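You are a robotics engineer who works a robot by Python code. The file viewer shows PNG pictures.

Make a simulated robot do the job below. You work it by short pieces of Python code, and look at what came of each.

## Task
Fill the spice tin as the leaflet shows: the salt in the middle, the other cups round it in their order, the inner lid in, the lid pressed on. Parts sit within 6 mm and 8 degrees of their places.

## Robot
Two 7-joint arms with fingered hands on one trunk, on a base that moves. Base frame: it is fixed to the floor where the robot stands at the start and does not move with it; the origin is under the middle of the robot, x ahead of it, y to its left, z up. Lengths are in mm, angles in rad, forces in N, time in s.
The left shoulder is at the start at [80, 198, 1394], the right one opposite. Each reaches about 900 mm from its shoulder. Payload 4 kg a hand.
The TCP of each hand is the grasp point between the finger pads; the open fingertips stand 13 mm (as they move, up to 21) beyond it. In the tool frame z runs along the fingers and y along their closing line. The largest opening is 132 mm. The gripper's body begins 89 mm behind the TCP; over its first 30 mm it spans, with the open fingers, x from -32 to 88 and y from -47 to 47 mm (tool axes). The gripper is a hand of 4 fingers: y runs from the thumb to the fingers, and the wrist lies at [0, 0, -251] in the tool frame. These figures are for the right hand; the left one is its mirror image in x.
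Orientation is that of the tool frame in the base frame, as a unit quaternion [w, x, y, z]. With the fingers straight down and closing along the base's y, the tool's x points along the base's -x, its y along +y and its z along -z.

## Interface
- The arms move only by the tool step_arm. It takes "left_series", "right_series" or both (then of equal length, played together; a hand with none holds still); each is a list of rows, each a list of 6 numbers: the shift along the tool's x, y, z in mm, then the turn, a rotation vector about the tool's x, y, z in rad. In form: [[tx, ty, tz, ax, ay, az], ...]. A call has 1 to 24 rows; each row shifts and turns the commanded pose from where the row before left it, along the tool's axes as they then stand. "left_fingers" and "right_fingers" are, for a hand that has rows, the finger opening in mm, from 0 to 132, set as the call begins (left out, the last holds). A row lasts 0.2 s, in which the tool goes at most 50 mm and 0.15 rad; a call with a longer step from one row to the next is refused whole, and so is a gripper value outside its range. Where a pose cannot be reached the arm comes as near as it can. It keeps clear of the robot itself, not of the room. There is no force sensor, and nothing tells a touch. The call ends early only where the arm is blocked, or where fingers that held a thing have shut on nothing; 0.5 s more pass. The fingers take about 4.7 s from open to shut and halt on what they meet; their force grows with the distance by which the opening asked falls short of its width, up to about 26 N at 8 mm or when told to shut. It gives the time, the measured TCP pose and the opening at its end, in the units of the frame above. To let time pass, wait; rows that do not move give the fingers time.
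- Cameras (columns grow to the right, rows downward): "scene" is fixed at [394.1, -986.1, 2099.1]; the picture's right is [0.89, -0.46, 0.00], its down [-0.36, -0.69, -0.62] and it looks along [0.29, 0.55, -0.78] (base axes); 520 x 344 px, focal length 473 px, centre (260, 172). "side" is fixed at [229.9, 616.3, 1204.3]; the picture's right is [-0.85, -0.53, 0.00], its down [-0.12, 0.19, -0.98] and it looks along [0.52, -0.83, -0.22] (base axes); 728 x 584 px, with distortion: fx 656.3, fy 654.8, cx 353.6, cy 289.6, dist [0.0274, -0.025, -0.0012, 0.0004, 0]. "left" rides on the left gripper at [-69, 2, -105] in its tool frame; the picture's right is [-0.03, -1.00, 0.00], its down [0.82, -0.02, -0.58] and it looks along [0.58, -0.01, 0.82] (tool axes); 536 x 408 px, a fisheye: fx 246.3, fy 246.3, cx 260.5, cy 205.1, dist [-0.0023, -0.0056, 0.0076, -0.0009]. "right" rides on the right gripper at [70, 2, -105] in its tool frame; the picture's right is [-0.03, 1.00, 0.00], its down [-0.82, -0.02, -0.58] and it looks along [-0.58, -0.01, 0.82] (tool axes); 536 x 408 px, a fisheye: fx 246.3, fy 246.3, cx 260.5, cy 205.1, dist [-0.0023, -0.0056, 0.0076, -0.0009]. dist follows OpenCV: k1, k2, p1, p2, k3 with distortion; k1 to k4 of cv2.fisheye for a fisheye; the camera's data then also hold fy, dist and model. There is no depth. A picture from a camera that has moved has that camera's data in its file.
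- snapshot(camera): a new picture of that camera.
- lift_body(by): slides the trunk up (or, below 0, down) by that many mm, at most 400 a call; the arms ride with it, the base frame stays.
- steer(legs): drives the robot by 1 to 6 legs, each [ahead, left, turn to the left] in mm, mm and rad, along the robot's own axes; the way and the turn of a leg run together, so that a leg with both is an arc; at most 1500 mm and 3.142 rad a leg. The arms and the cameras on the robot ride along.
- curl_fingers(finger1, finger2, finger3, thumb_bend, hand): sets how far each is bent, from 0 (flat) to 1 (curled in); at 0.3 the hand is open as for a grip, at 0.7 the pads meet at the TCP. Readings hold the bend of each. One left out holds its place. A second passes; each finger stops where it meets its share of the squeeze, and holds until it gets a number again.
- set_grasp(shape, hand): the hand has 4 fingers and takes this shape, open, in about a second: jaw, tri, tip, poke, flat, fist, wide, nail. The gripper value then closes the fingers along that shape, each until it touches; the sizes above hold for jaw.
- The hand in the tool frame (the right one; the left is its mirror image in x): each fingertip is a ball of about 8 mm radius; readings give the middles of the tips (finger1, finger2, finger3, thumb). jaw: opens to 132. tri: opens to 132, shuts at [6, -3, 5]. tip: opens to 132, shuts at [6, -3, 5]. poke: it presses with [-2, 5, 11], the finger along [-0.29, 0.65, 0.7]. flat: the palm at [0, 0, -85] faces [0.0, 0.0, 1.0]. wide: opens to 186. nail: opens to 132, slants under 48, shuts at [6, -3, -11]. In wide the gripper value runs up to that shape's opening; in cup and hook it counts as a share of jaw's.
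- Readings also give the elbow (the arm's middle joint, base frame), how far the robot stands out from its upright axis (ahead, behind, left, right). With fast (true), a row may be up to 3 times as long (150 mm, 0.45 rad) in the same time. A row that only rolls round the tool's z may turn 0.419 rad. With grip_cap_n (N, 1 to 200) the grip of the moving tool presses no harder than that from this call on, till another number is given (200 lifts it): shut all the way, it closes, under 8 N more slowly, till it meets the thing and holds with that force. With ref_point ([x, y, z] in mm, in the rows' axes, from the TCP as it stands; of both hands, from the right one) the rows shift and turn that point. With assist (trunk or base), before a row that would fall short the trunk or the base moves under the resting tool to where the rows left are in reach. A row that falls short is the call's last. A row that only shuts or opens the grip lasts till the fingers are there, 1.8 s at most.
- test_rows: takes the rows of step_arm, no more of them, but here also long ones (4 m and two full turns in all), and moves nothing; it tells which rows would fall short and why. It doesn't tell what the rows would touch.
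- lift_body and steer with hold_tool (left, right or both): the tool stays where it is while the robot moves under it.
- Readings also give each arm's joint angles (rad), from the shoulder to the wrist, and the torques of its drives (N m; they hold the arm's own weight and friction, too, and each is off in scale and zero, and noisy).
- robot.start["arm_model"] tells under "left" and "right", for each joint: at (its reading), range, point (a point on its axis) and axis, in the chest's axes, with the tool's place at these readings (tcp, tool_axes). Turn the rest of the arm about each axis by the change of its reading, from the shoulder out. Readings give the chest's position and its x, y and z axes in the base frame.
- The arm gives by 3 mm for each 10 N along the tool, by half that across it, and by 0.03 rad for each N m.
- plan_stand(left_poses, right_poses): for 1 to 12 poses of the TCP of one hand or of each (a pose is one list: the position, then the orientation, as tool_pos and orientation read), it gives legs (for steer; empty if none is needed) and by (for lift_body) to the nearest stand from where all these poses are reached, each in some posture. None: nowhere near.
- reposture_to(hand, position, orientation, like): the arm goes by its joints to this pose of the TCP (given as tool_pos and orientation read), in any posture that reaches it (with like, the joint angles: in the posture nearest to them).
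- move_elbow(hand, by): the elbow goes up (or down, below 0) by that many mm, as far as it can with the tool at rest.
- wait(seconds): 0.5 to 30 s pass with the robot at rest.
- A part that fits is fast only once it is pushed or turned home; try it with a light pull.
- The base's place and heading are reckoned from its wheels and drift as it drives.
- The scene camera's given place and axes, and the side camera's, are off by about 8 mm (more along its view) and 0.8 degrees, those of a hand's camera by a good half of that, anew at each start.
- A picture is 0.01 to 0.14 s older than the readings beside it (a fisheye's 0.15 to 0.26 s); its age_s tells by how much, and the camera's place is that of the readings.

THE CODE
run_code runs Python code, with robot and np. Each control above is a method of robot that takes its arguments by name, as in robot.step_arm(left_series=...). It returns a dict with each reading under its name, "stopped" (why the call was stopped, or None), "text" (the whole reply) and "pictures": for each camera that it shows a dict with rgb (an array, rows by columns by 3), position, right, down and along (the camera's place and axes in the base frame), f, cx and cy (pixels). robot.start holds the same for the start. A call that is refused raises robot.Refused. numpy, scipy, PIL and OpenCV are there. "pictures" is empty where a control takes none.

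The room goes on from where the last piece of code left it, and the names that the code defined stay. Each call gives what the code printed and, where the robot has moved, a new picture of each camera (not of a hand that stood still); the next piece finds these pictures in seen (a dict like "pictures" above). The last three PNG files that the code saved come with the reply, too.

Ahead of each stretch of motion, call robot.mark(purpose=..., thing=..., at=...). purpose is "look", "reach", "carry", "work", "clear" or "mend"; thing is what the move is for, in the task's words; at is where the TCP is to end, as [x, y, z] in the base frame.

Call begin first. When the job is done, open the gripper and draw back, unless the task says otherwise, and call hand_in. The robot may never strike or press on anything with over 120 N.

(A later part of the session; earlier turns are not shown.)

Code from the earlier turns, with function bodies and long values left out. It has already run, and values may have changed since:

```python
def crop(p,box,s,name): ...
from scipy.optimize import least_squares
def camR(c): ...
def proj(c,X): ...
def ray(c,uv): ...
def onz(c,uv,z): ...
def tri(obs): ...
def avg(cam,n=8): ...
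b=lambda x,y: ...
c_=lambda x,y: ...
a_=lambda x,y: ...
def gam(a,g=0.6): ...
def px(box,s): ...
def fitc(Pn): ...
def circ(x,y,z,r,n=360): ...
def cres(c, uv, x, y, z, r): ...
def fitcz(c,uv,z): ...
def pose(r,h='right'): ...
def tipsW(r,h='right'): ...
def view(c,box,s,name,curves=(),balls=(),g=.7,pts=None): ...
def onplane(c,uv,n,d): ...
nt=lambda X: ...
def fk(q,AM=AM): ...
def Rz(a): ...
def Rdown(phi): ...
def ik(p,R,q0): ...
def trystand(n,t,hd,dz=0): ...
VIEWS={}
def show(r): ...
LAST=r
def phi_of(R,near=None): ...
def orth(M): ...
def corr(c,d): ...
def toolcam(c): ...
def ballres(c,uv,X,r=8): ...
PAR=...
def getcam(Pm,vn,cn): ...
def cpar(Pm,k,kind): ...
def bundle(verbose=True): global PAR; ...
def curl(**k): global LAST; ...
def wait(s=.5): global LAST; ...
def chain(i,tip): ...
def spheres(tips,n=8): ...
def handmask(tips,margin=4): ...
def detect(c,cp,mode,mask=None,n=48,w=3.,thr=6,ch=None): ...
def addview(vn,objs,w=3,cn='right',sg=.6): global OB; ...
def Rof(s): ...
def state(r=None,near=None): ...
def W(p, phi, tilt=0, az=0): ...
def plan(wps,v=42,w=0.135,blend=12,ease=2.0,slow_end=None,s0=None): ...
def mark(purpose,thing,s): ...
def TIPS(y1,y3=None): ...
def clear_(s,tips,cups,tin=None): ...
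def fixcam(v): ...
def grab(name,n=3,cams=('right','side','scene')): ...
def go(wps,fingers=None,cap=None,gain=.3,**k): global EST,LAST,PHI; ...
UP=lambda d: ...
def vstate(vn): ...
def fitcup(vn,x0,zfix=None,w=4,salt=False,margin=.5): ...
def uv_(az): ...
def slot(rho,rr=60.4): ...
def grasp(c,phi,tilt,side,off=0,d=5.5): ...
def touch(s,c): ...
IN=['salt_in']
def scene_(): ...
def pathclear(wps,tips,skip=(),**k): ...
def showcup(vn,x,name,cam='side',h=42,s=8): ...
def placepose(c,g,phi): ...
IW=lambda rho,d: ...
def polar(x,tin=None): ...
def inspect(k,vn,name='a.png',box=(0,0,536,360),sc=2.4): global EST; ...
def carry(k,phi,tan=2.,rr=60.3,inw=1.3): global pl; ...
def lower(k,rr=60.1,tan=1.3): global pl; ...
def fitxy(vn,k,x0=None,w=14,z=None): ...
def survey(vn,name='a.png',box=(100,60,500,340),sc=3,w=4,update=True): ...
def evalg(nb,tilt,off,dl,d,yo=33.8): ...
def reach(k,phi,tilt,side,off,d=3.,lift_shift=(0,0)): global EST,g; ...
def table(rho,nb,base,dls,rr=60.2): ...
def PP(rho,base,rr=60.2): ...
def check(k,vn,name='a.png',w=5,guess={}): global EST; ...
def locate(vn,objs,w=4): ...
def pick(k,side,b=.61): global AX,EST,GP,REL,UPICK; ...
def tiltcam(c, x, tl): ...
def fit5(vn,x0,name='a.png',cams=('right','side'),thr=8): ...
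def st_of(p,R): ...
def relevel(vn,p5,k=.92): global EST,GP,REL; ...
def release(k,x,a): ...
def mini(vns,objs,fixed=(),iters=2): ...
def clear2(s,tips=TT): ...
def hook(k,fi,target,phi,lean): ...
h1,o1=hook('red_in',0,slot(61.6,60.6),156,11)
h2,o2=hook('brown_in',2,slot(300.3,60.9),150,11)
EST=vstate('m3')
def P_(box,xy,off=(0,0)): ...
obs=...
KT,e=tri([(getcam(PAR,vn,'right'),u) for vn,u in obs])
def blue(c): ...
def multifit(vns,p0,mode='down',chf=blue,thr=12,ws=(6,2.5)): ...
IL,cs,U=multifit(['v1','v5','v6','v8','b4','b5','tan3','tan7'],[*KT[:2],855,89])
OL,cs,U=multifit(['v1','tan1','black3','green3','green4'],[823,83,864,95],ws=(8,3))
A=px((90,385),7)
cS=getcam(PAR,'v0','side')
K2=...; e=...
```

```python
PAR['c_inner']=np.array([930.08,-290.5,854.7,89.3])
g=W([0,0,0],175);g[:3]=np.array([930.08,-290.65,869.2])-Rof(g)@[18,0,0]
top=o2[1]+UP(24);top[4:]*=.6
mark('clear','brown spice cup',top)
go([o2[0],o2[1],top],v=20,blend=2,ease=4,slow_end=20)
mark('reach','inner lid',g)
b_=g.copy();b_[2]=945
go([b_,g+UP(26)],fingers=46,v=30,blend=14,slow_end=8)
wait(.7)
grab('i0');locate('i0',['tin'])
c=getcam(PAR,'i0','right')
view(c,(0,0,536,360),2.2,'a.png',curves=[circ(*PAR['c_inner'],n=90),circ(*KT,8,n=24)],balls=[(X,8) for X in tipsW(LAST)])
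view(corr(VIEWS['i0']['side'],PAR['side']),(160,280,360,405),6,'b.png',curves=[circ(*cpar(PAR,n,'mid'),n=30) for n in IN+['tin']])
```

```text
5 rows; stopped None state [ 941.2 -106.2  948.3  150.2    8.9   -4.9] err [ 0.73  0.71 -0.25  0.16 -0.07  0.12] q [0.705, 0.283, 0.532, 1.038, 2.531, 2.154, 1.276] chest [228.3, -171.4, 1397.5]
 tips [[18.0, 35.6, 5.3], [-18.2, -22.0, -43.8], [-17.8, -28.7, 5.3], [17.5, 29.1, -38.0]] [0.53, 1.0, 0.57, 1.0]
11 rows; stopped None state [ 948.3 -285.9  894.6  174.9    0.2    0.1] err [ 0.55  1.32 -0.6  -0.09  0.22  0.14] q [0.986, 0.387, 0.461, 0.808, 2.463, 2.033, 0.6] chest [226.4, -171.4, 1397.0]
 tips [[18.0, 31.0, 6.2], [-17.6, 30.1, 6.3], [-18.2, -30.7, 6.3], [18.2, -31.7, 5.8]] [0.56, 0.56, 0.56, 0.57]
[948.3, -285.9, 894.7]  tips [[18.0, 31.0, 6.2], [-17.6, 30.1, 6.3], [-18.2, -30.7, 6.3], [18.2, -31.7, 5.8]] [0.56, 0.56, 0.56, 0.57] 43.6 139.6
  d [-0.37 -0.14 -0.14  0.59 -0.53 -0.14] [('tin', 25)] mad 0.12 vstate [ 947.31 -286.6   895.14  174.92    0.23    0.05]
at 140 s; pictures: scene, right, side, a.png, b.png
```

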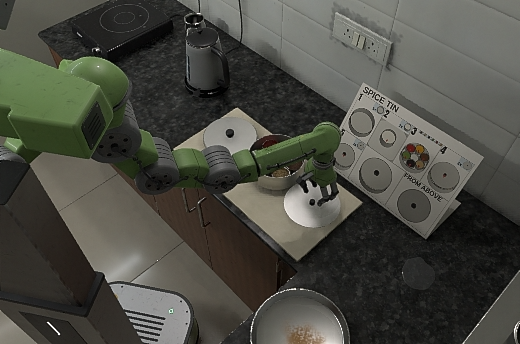

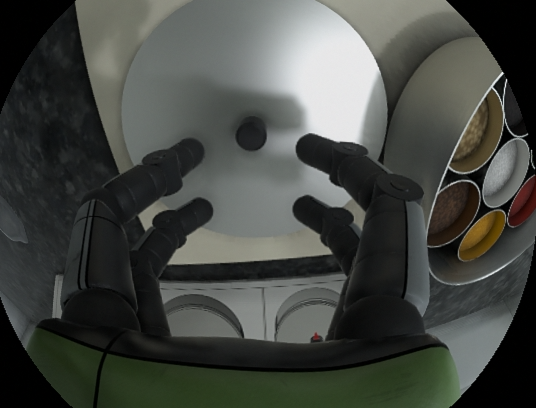

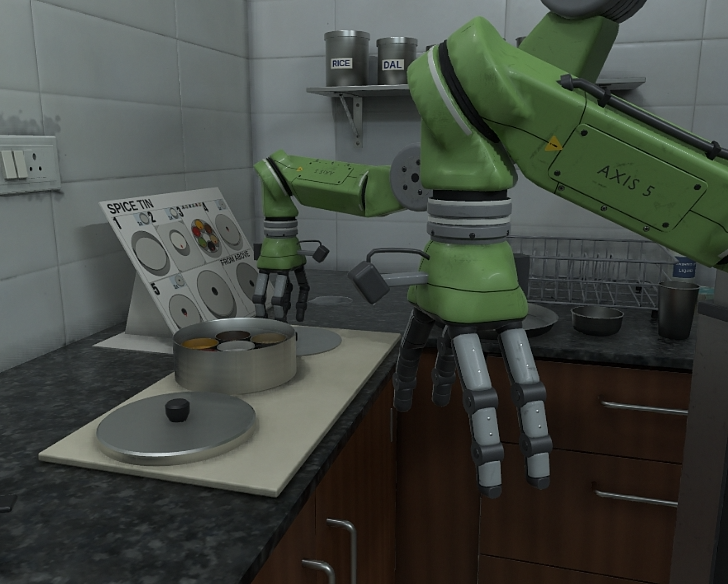

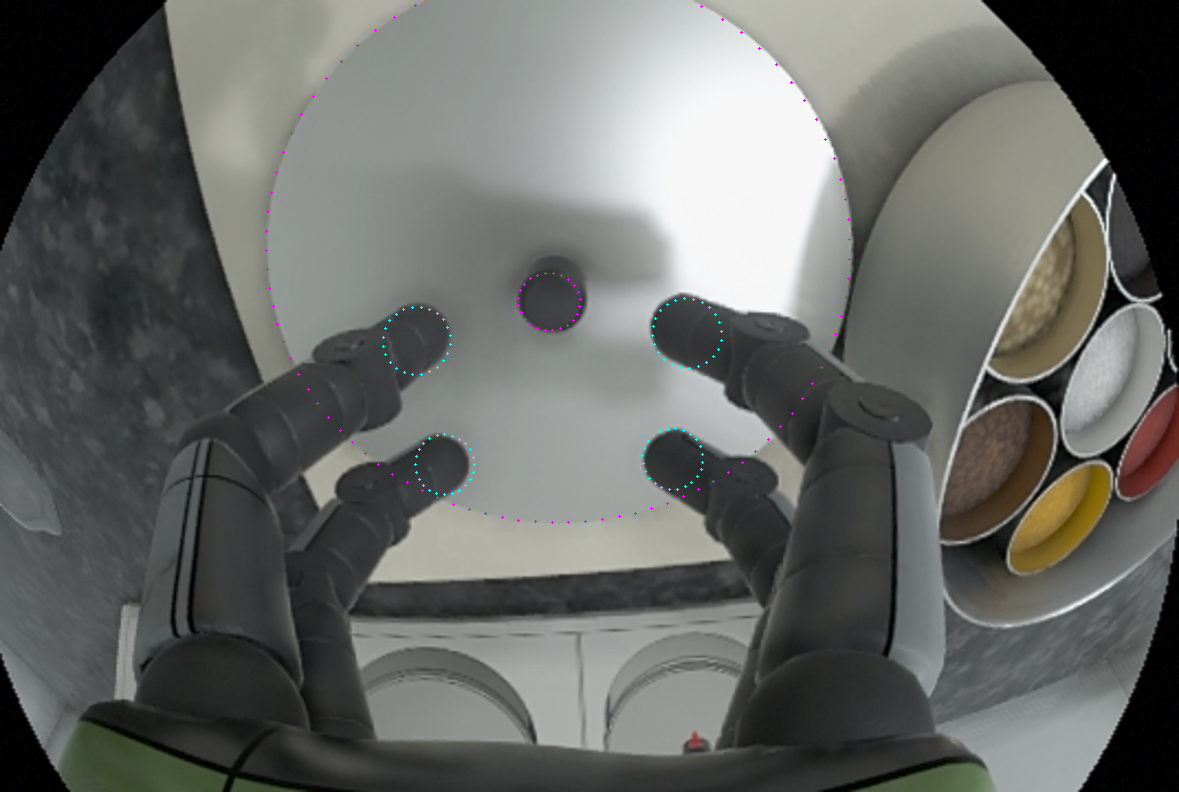

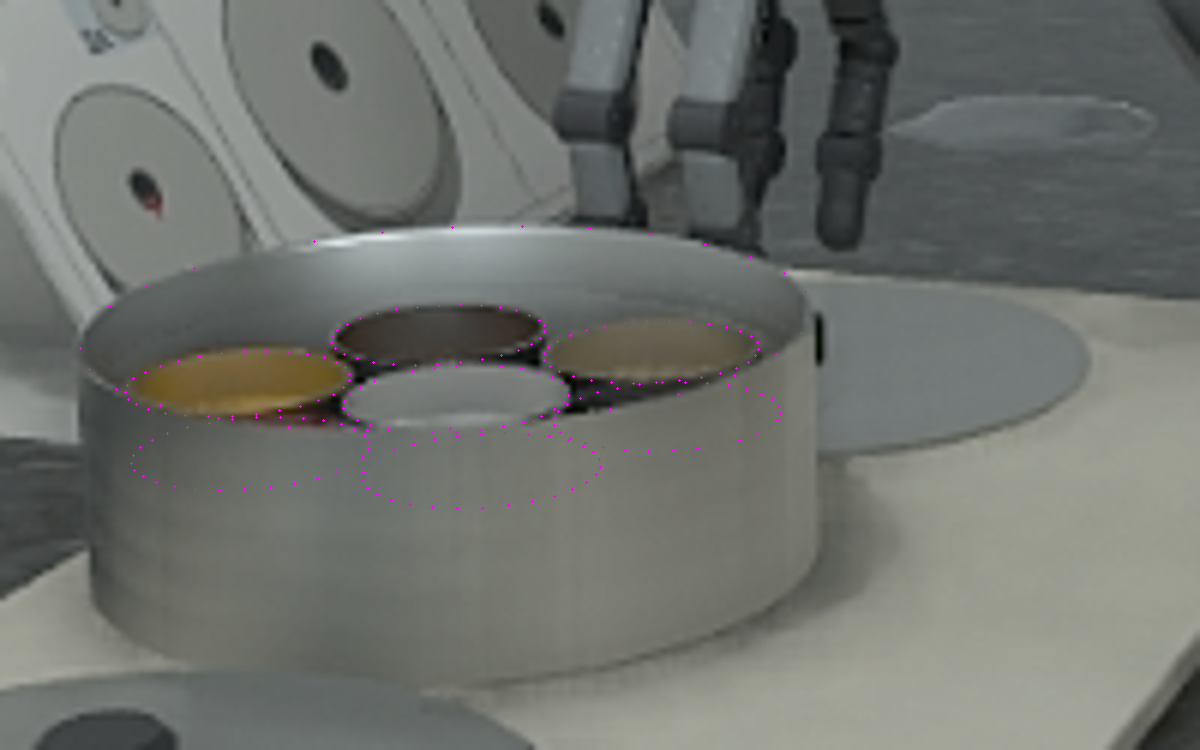

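```python
def locate2(vn,circs,tin=True):
    """refine the view's pose from lid outlines (by colour) and the tin's rim"""
    PAR['d_'+vn]=np.zeros(6);m=handmask(VIEWS[vn]['r']['right_fingertips'],3)
    for ww in(4,2.2):
        c=getcam(PAR,vn,'right');L=[(cp,detect(c,cp,'down',m,n=72,w=ww,thr=12,ch=blue(c))) for cp in circs]
        if tin: cp=cpar(PAR,'tin','mid');L.append((cp,detect(c,cp,'mid',m,n=72,w=ww,thr=10)))
        def f(d):
            c=getcam({**PAR,'d_'+vn:d},vn,'right');return np.concatenate([cres(c,u,*cp)/.6 for cp,u in L if len(u)]+[d/[.7,.7,.7,1.5,1.5,1.5]])
        s=least_squares(f,PAR['d_'+vn],loss='soft_l1');PAR['d_'+vn]=s.x
    print('  d',s.x.round(2),[len(u) for _,u in L],'mad %.2f'%np.median(abs(s.fun)*.6),'vstate',vstate(vn).round(2));return vstate(vn)
EST=locate2('i0',[IL])
g[:3]=np.array([930.08,-290.5,869.6])-Rof(g)@[18,0,0]
go([g],fingers=28,v=9,slow_end=2.5)
wait(.5)
grab('i1');EST=locate2('i1',[IL]);print(Rof(EST).T@(np.r_[IL[:2],868.6]-EST[:3]),LAST['right_joint torques'],VIEWS['i0']['r']['right_joint torques'])
view(getcam(PAR,'i1','right'),(170,90,340,240),6,'a.png',curves=[circ(*IL[:2],868.4,8,n=24)],balls=[(EST[:3]+Rof(EST)@X,8) for X in np.array(LAST['right_fingertips'])],g=.5)
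```

```text
d [-0.77  0.28  0.3  -0.46 -0.25 -0.45] [38, 26] mad 0.30 vstate [ 947.86 -286.95  894.95  174.89    0.22    0.11]
6 rows; stopped None state [ 948.1 -286.5  869.6  175.4   -0.2   -0.3] err [ 0.35  0.57  0.    0.36 -0.21 -0.25] q [0.983, 0.419, 0.386, 0.784, 2.517, 1.927, 0.651] chest [226.1, -171.3, 1397.0]
 tips [[18.0, 22.3, 4.9], [-17.9, 21.1, 5.5], [-17.9, -21.2, 4.8], [18.1, -22.4, 5.9]] [0.61, 0.62, 0.62, 0.62]
[948.2, -286.5, 869.6]  tips [[18.0, 22.3, 4.9], [-17.9, 21.1, 5.5], [-18.1, -21.9, 5.2], [18.1, -21.8, 4.8]] [0.61, 0.62, 0.62, 0.62] 27.4 141.6
  d [-0.66 -0.43  0.17 -0.17 -4.23  0.48] [36, 26] mad 0.35 vstate [ 948.18 -286.33  869.65  175.56    0.12   -0.16]
[18.536 -0.298  0.987] [-0.17, 15.7, 10.83, 5.5, 0.01, -0.13, 0.11] [-0.21, 16.47, 11.61, 5.93, 0.05, 0.02, 0.11]
at 142 s; pictures: scene, right, side, a.png
```

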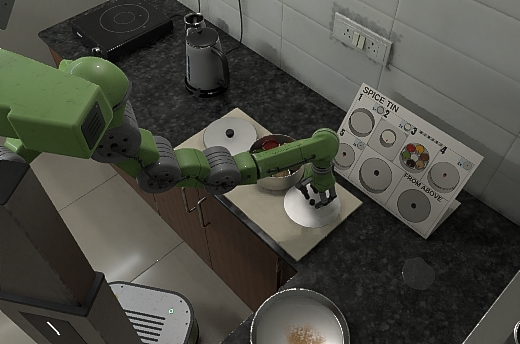

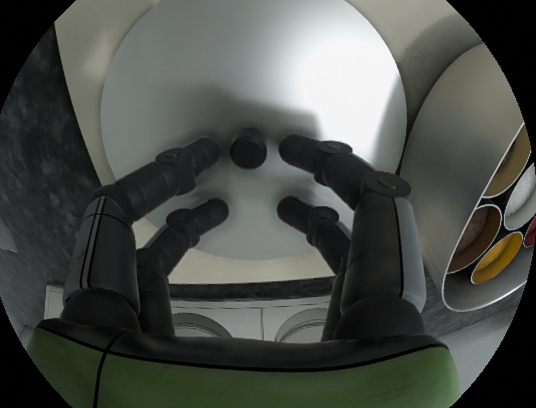

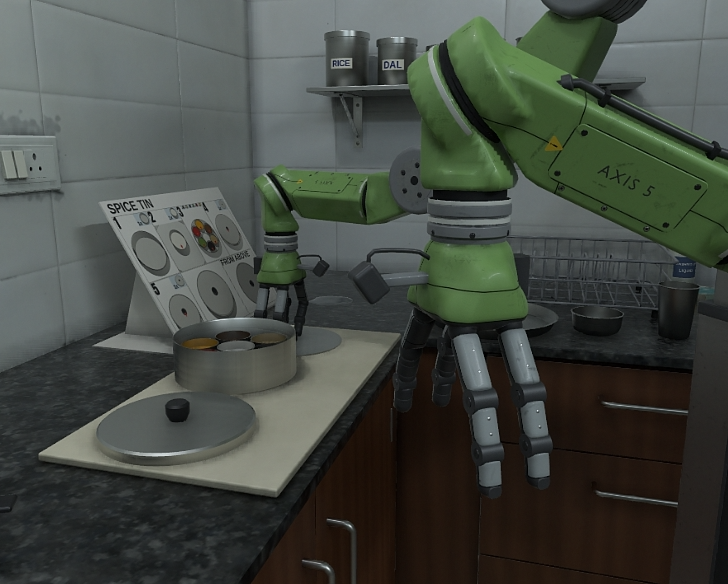

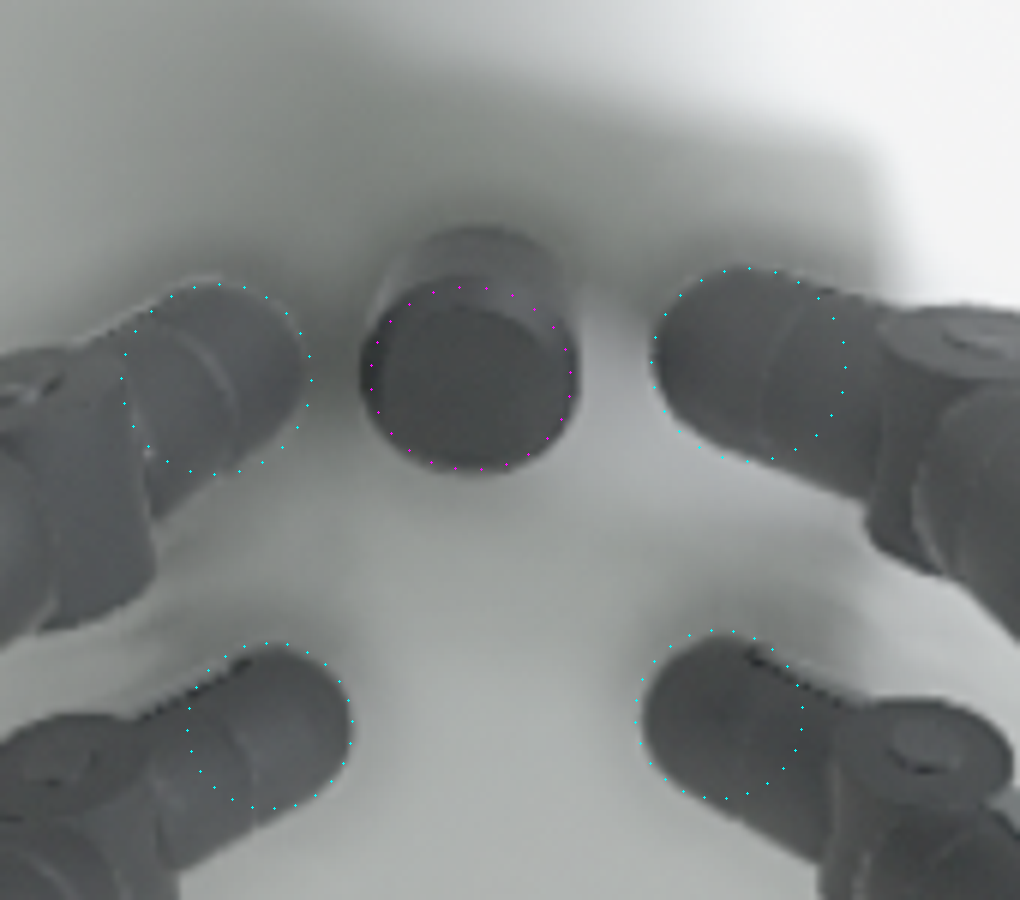

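```python
def grip(w,n=1,cap=None):
    global LAST
    LAST=robot.step_arm(right_series=[[0]*6]*n,right_fingers=w,**({} if cap is None else {'grip_cap_n':cap}))
    print(LAST['stopped'],LAST['right_tool_pos'],' tips',LAST['right_fingertips'],LAST['right_bend'],LAST['right_grip_width'],LAST['time_s'],LAST['right_joint torques'])
grip(0)
grab('i2');EST=locate2('i2',[IL]);RELI=Rof(EST).T@(IL[:3]-EST[:3]);print(RELI)
mark('carry','inner lid',[*PAR['tin'],913])
go([EST+UP(12)+IW(90,2.5)],v=6)
wait(.5)
grab('i3');EST=locate2('i3',[])
xp=EST[:3]+Rof(EST)@RELI
view(getcam(PAR,'i3','right'),(60,0,460,300),3,'a.png',curves=[circ(*xp,89.3,n=90),circ(*(xp+[0,0,13.7]),9,n=24)],g=.5)
view(getcam(PAR,'i3','side'),(240,290,360,370),8,'b.png',curves=[circ(*xp,89.3,n=90)])
```

```text
None [949.3, -286.7, 869.9]  tips [[18.4, 13.3, 4.3], [-18.1, 4.8, 2.2], [-18.1, -4.5, 2.5], [19.3, -13.9, 4.6]] [0.67, 0.72, 0.72, 0.66] 9.9 144.2 [-0.21, 16.63, 12.16, 6.49, 0.0, 0.07, 0.09]
  d [-0.62 -0.76  0.16 -0.17 -5.2   1.22] [34, 28] mad 0.39 vstate [ 948.63 -286.37  868.74  175.63    0.08   -0.23]
[19.025 -0.152 13.964]
4 rows; stopped None state [ 949.5 -289.3  882.9  175.5   -0.2   -0.4] err [ 0.18 -0.53  2.16 -0.15 -0.27 -0.13] q [0.988, 0.407, 0.421, 0.796, 2.491, 1.974, 0.621] chest [226.7, -171.4, 1397.0]
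 tips [[18.4, 13.3, 4.3], [-18.1, 4.8, 2.2], [-18.1, -4.5, 2.5], [19.3, -13.9, 4.6]] [0.67, 0.72, 0.72, 0.66]
[949.3, -289.4, 882.7]  tips [[18.4, 13.3, 4.3], [-18.1, 4.8, 2.2], [-18.1, -4.5, 2.5], [19.3, -13.9, 4.6]] [0.67, 0.72, 0.72, 0.66] 9.9 145.9
  d [ 0.21 -0.25 -0.49  0.21 -2.17 -0.41] [30] mad 0.17 vstate [ 949.31 -289.14  882.81  175.43   -0.03   -0.31]
at 146 s; pictures: scene, right, side, a.png, b.png
```

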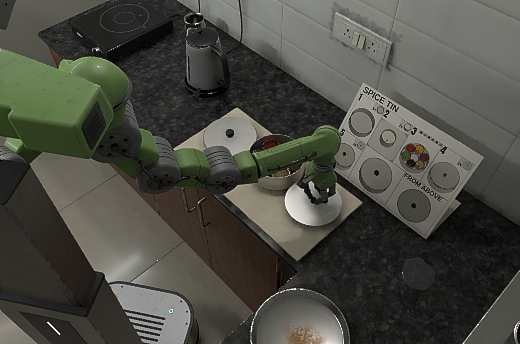

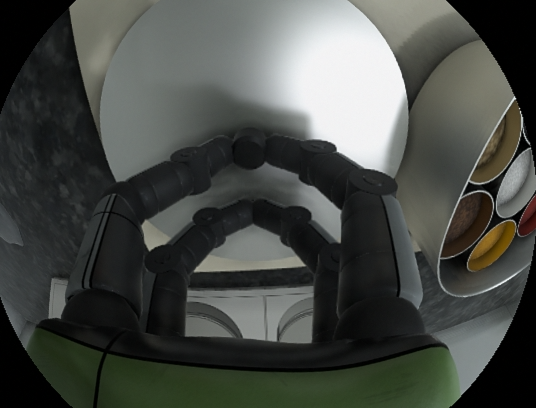

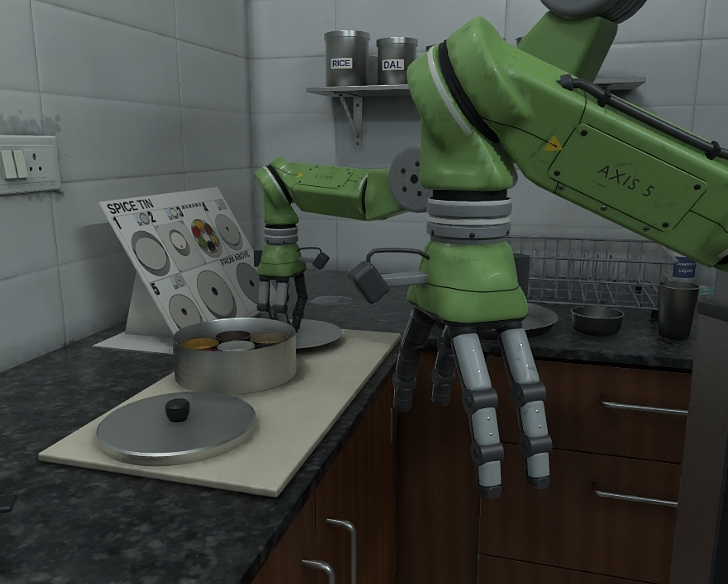

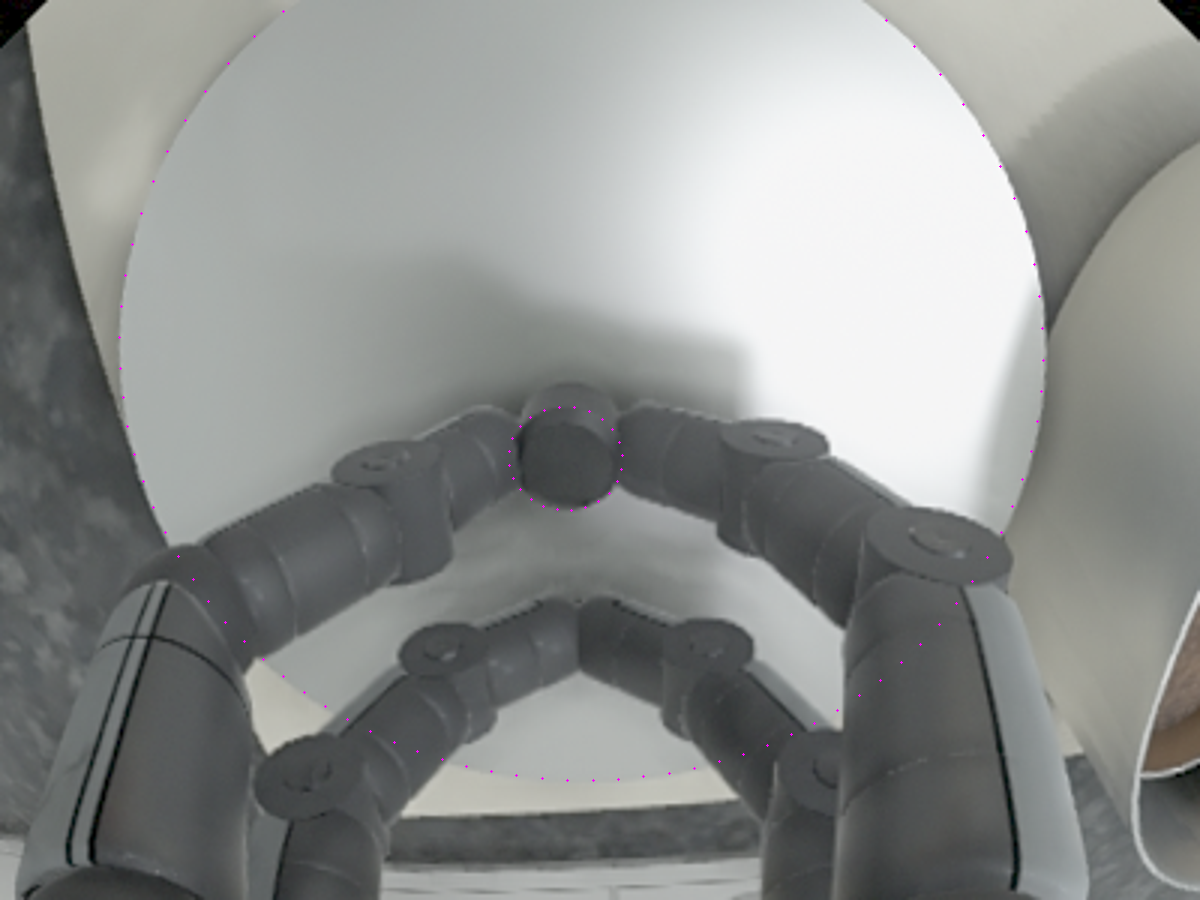

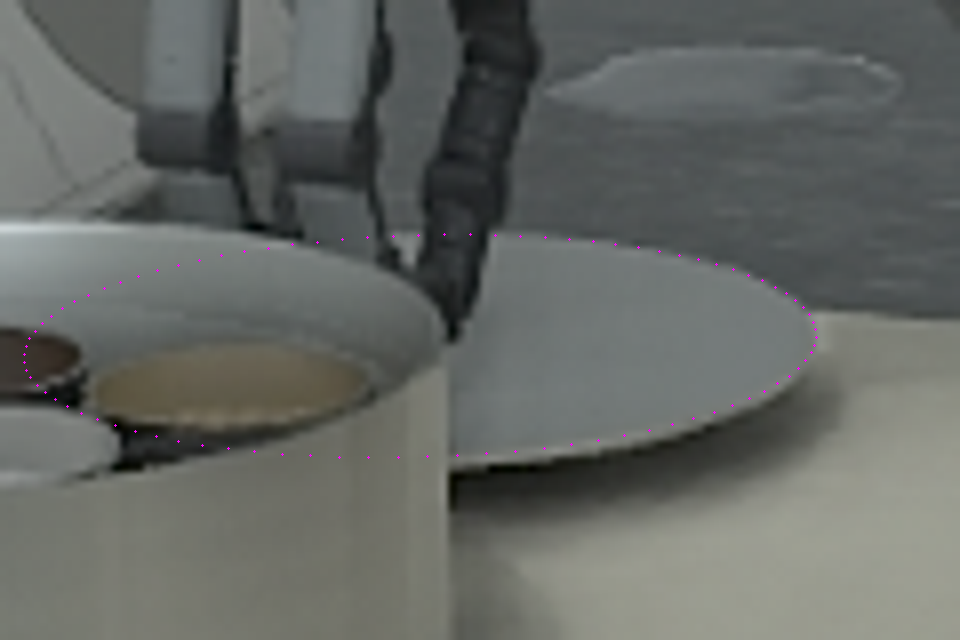

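```python
def lidpose(c,rel,phi,tilt=(0,0)):
    s=np.r_[0,0,0,phi,tilt];s[:3]=np.array(c)-Rof(s)@rel;return s
a=EST+IW(90,4);a[2]=963
go([a,lidpose([*PAR['tin'],949],RELI,185),lidpose([*PAR['tin'],927.5],RELI,185)],v=26,blend=9,slow_end=5,ease=3)
wait(.5)
grab('i4');PAR['d_i4']=np.zeros(6);s=vstate('i4');xp=s[:3]+Rof(s)@RELI;print(xp)
view(getcam(PAR,'i4','right'),(0,0,536,340),2.4,'a.png',curves=[circ(*xp,89.3,n=60),circ(*cpar(PAR,'tin','mid'),n=90),circ(*OL,n=60)],g=.6)
view(getcam(PAR,'i4','side'),(160,295,310,375),8,'b.png',curves=[circ(*xp,89.3,n=60),circ(*cpar(PAR,'tin','mid'),n=60)])
view(getcam(PAR,'i4','scene'),(240,125,315,195),12,'c.png',curves=[circ(*xp,89.3,n=60),circ(*cpar(PAR,'tin','mid'),n=60)])
```

```text
15 rows; stopped None state [ 918.3 -101.1  940.6  184.7   -0.2    0.2] err [ 1.3  -0.1  -0.4  -0.27 -0.15  0.2 ] q [0.618, 0.295, 0.59, 0.918, 2.321, 2.269, 0.658] chest [226.9, -171.4, 1397.7]
 tips [[18.4, 13.3, 4.3], [-18.1, 4.8, 2.2], [-18.1, -4.5, 2.5], [19.3, -13.9, 4.6]] [0.67, 0.72, 0.72, 0.66]
[918.1, -101.1, 940.8]  tips [[18.4, 13.3, 4.3], [-18.1, 4.8, 2.2], [-18.1, -4.5, 2.5], [19.3, -13.9, 4.6]] [0.67, 0.72, 0.72, 0.66] 9.9 149.8
[ 899.986 -107.339  926.839]
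at 150 s; pictures: scene, right, side, a.png, b.png, c.png
```

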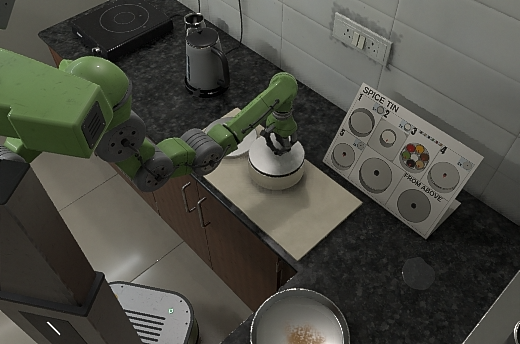

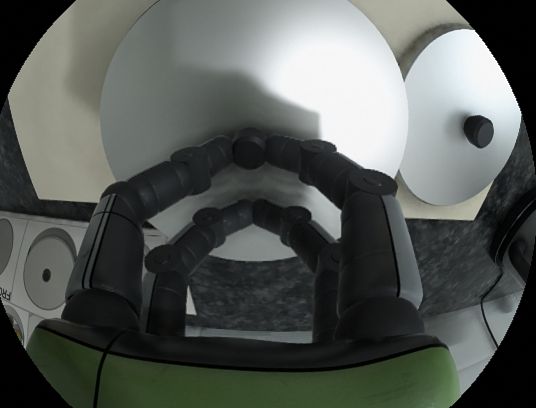

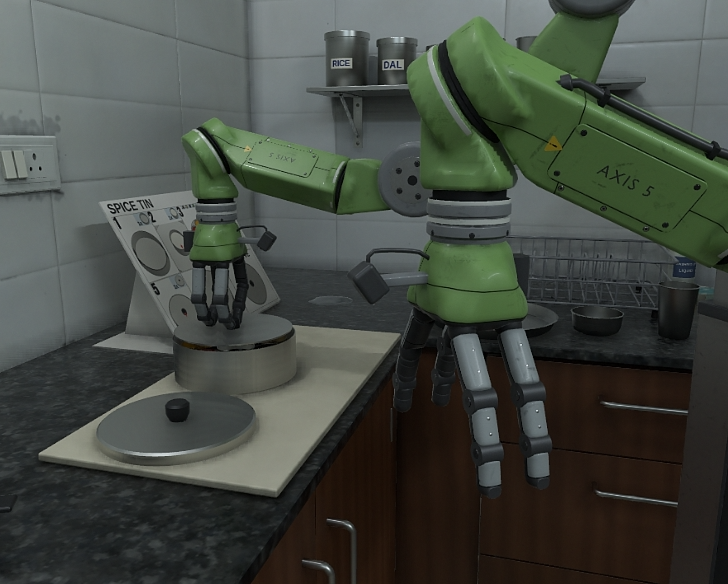

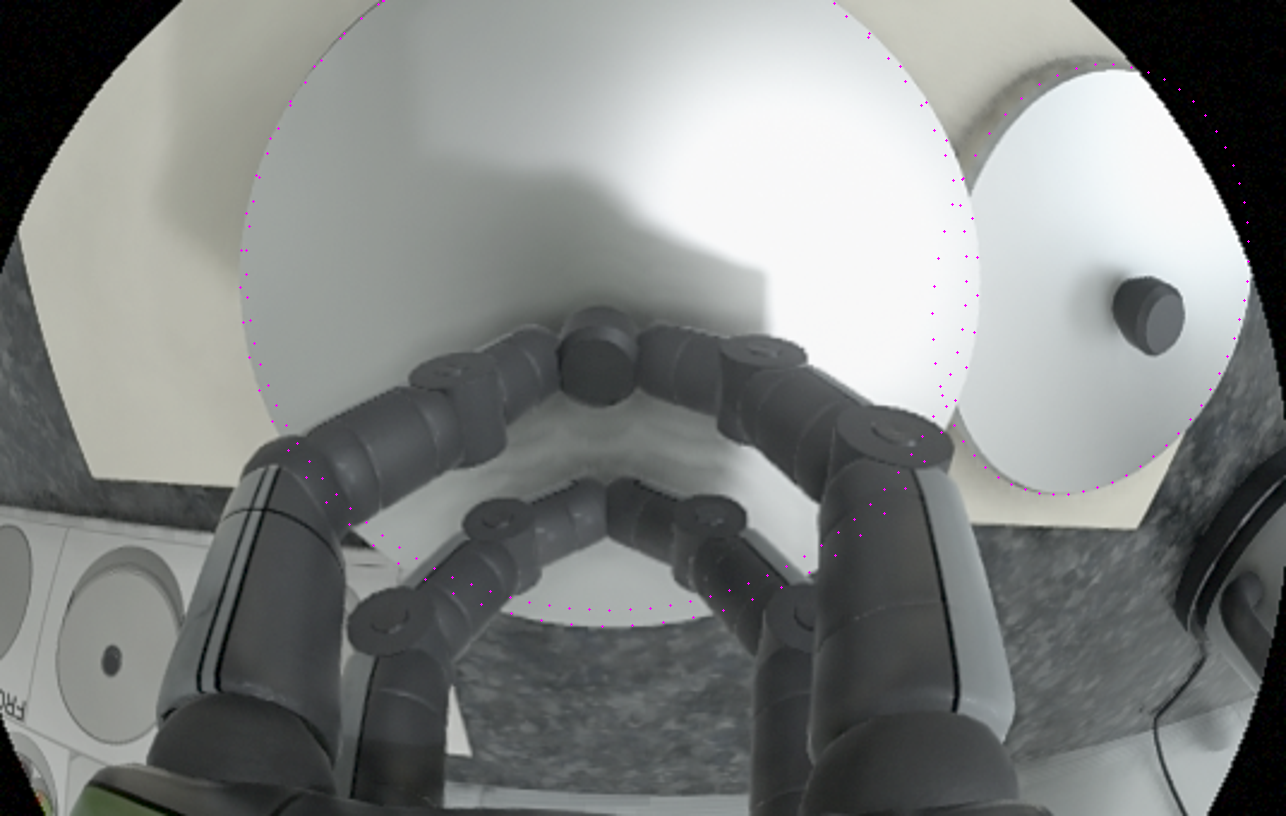

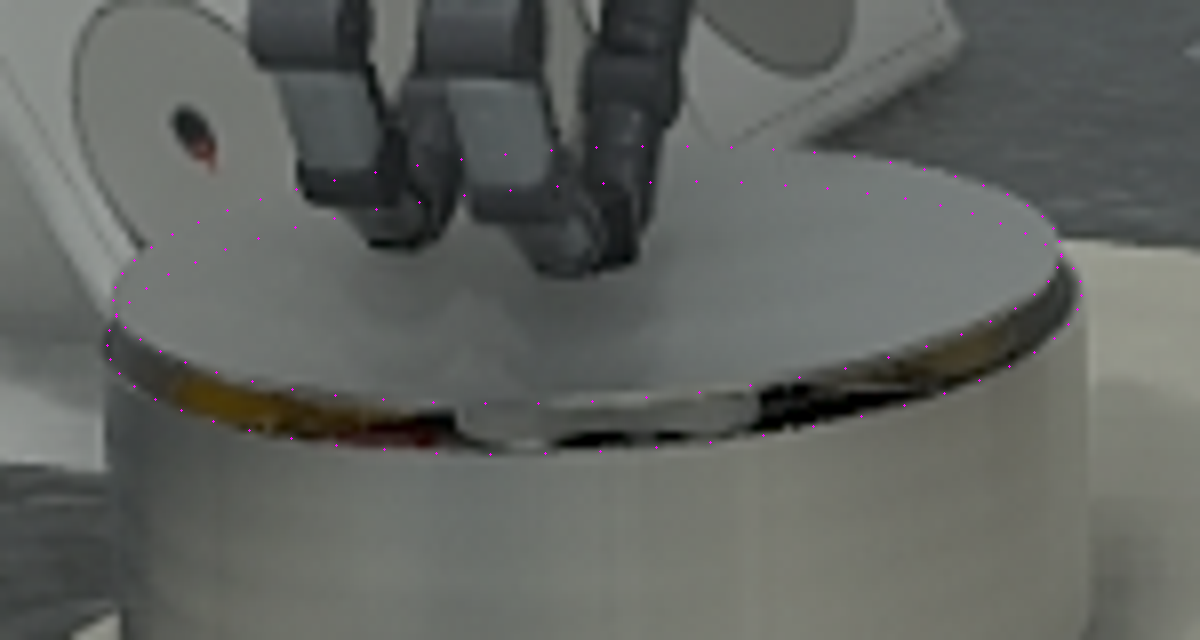

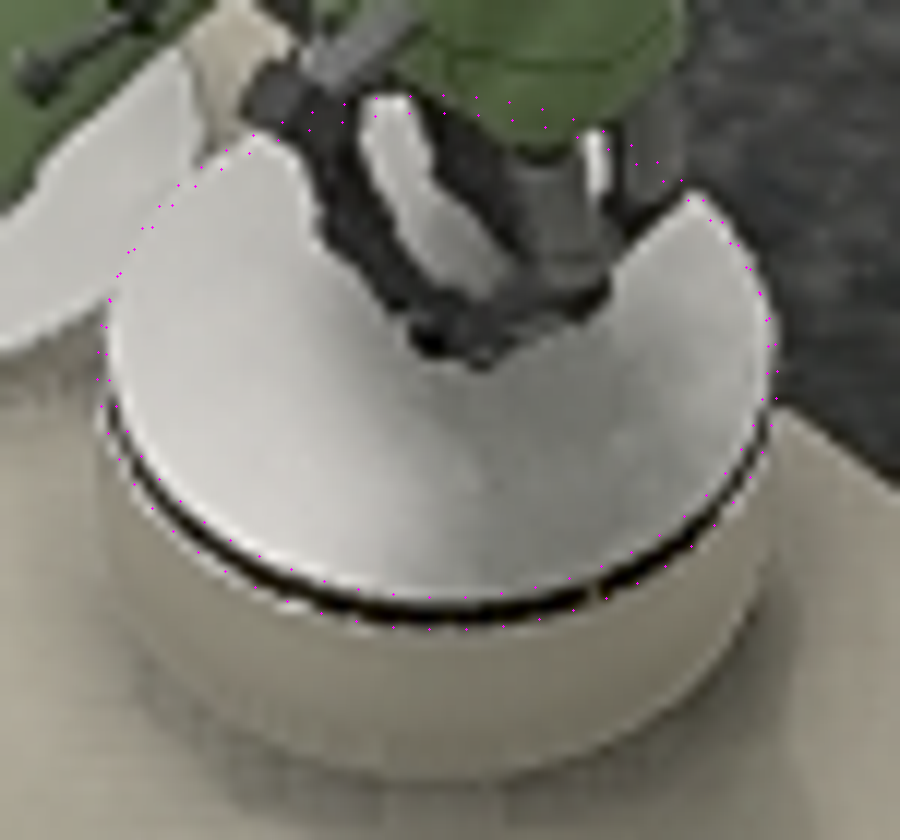

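```python
EST=locate2('i4',[OL],tin=False);print(EST[:3]+Rof(EST)@RELI)
EST=(EST+s)/2
go([lidpose([*PAR['tin'],923],RELI,185),lidpose([*PAR['tin'],913],RELI,185)],v=5,blend=.8,slow_end=3)
wait(.5)
grab('i5');EST=locate2('i5',[OL]);xp=EST[:3]+Rof(EST)@RELI;print(xp,PAR['tin'],LAST['right_joint torques'])
view(getcam(PAR,'i5','right'),(0,0,536,340),2.4,'a.png',curves=[circ(*xp,89.3,n=60),circ(*cpar(PAR,'tin','mid'),n=90)],g=.6)
```

```text
d [-1.18  0.4  -0.07  0.08  1.81  0.44] [32] mad 0.26 vstate [ 918.53 -101.71  941.03  184.59   -0.16    0.19]
[ 900.724 -108.582  927.142]
5 rows; stopped None state [917.5 -99.9 925.4 185.2  -0.3  -0.2] err [ 0.5   1.1  -0.6   0.2  -0.32 -0.18] q [0.616, 0.293, 0.553, 0.925, 2.353, 2.211, 0.686] chest [227.1, -171.4, 1397.7]
 tips [[18.4, 13.3, 4.3], [-18.1, 4.8, 2.2], [-18.1, -4.5, 2.5], [19.3, -13.9, 4.6]] [0.67, 0.72, 0.72, 0.66]
[917.6, -99.9, 925.6]  tips [[18.4, 13.3, 4.3], [-18.1, 4.8, 2.2], [-18.1, -4.5, 2.5], [19.3, -13.9, 4.6]] [0.67, 0.72, 0.72, 0.66] 9.9 151.6
  d [-0.01 -0.83  0.56  0.5   1.52  0.05] [27, 26] mad 0.14 vstate [ 916.77 -101.08  925.12  185.11   -0.33   -0.18]
[ 899.115 -108.156  911.141] [ 899.674 -108.56 ] [-0.24, 16.25, 12.27, 6.29, 0.03, 0.05, 0.11]
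at 152 s; pictures: scene, right, side, a.png
```

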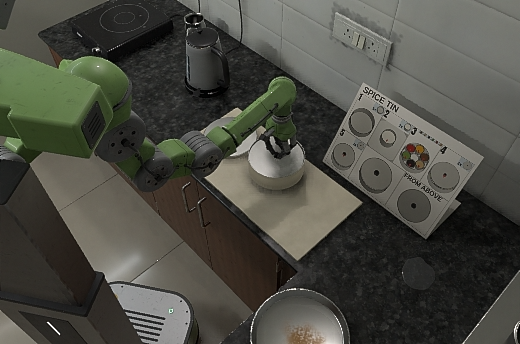

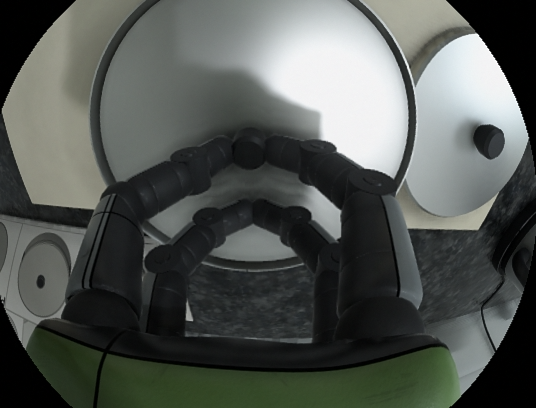

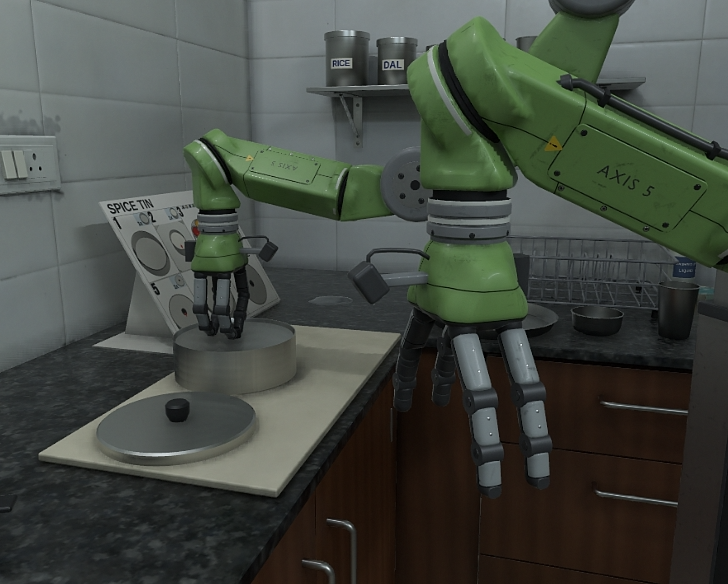

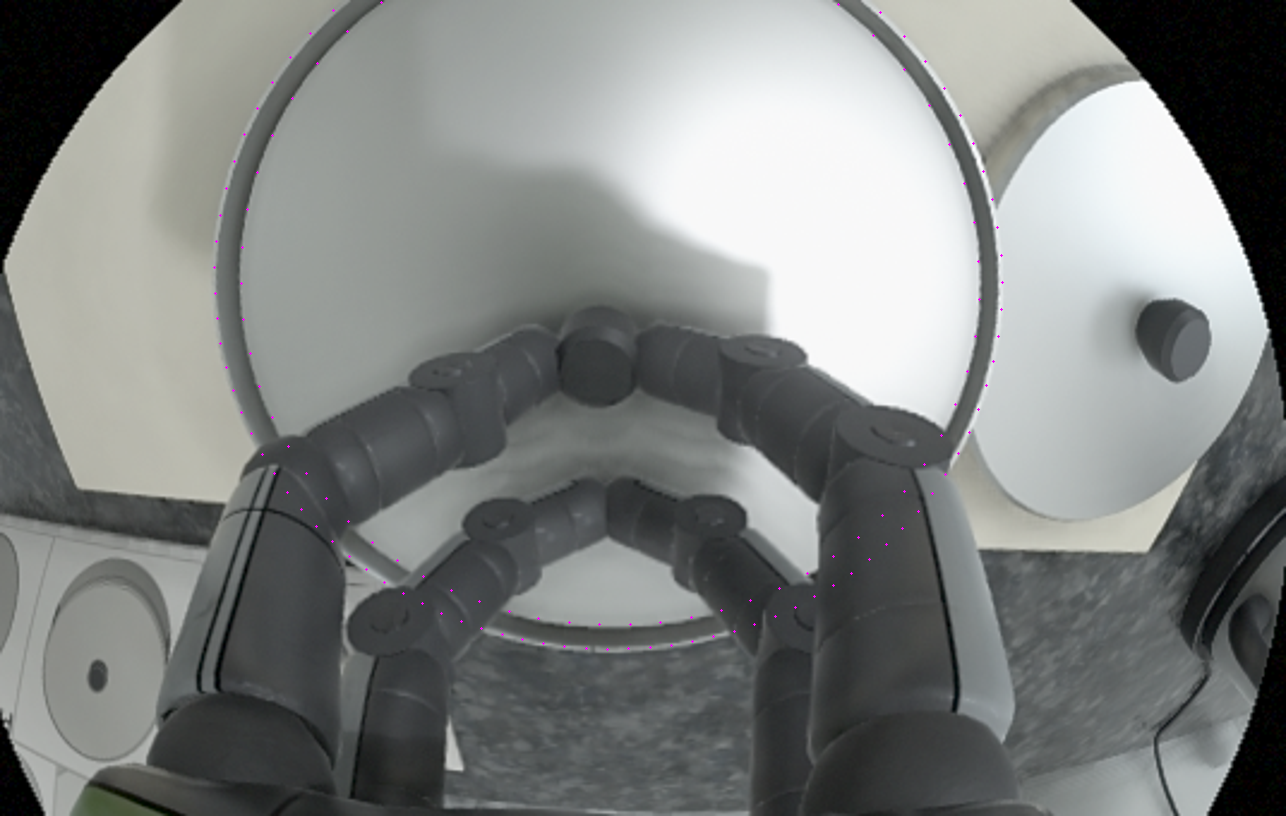

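```python
EST[2]+=.5
pl=lidpose([*PAR['tin'],898.5],RELI,185)
go([pl],v=6,slow_end=2)
print(LAST['right_joint torques'])
mark('clear','inner lid',pl+UP(35))
grip(40)
grab('i6');EST=locate2('i6',[OL]);print(EST[:3]+Rof(EST)@RELI)
view(getcam(PAR,'i6','right'),(0,0,536,340),2.4,'a.png',curves=[circ(*PAR['tin'],898.9,89.3,n=60),circ(*cpar(PAR,'tin','mid'),n=90),circ(*PAR['tin'],912.6,9,n=24)],g=.6)
view(getcam(PAR,'i6','side'),(160,295,310,375),8,'b.png',curves=[circ(*PAR['tin'],898.9,89.3,n=60),circ(*cpar(PAR,'tin','mid'),n=60),circ(*PAR['tin'],912.6,9,n=24)])
```

```text
5 rows; stopped None state [ 916.9 -100.3  912.8  185.2    0.3    0.2] err [-0.1   0.7   0.8   0.2   0.32  0.18] q [0.621, 0.309, 0.517, 0.918, 2.393, 2.164, 0.712] chest [226.4, -171.3, 1397.7]
 tips [[18.4, 13.3, 4.3], [-18.1, 4.8, 2.2], [-18.1, -4.5, 2.5], [19.3, -13.9, 4.6]] [0.67, 0.72, 0.72, 0.66]
[-0.2, 14.89, 10.47, 5.23, 0.19, 0.13, 0.13]
None [917.1, -100.0, 912.5]  tips [[18.2, 22.8, 4.8], [-17.6, 22.9, 4.0], [-18.7, -21.2, 4.4], [17.9, -24.3, 3.4]] [0.61, 0.61, 0.62, 0.58] 36.5 155.3 [-0.06, 13.61, 10.2, 5.24, -0.05, 0.07, 0.07]
  d [ 0.1  -1.51  0.69  0.52  0.61  0.45] [24, 28] mad 0.20 vstate [ 916.66 -100.54  911.12  185.14    0.3     0.09]
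[ 898.948 -107.464  897.146]
at 155 s; pictures: scene, right, side, a.png, b.png
```

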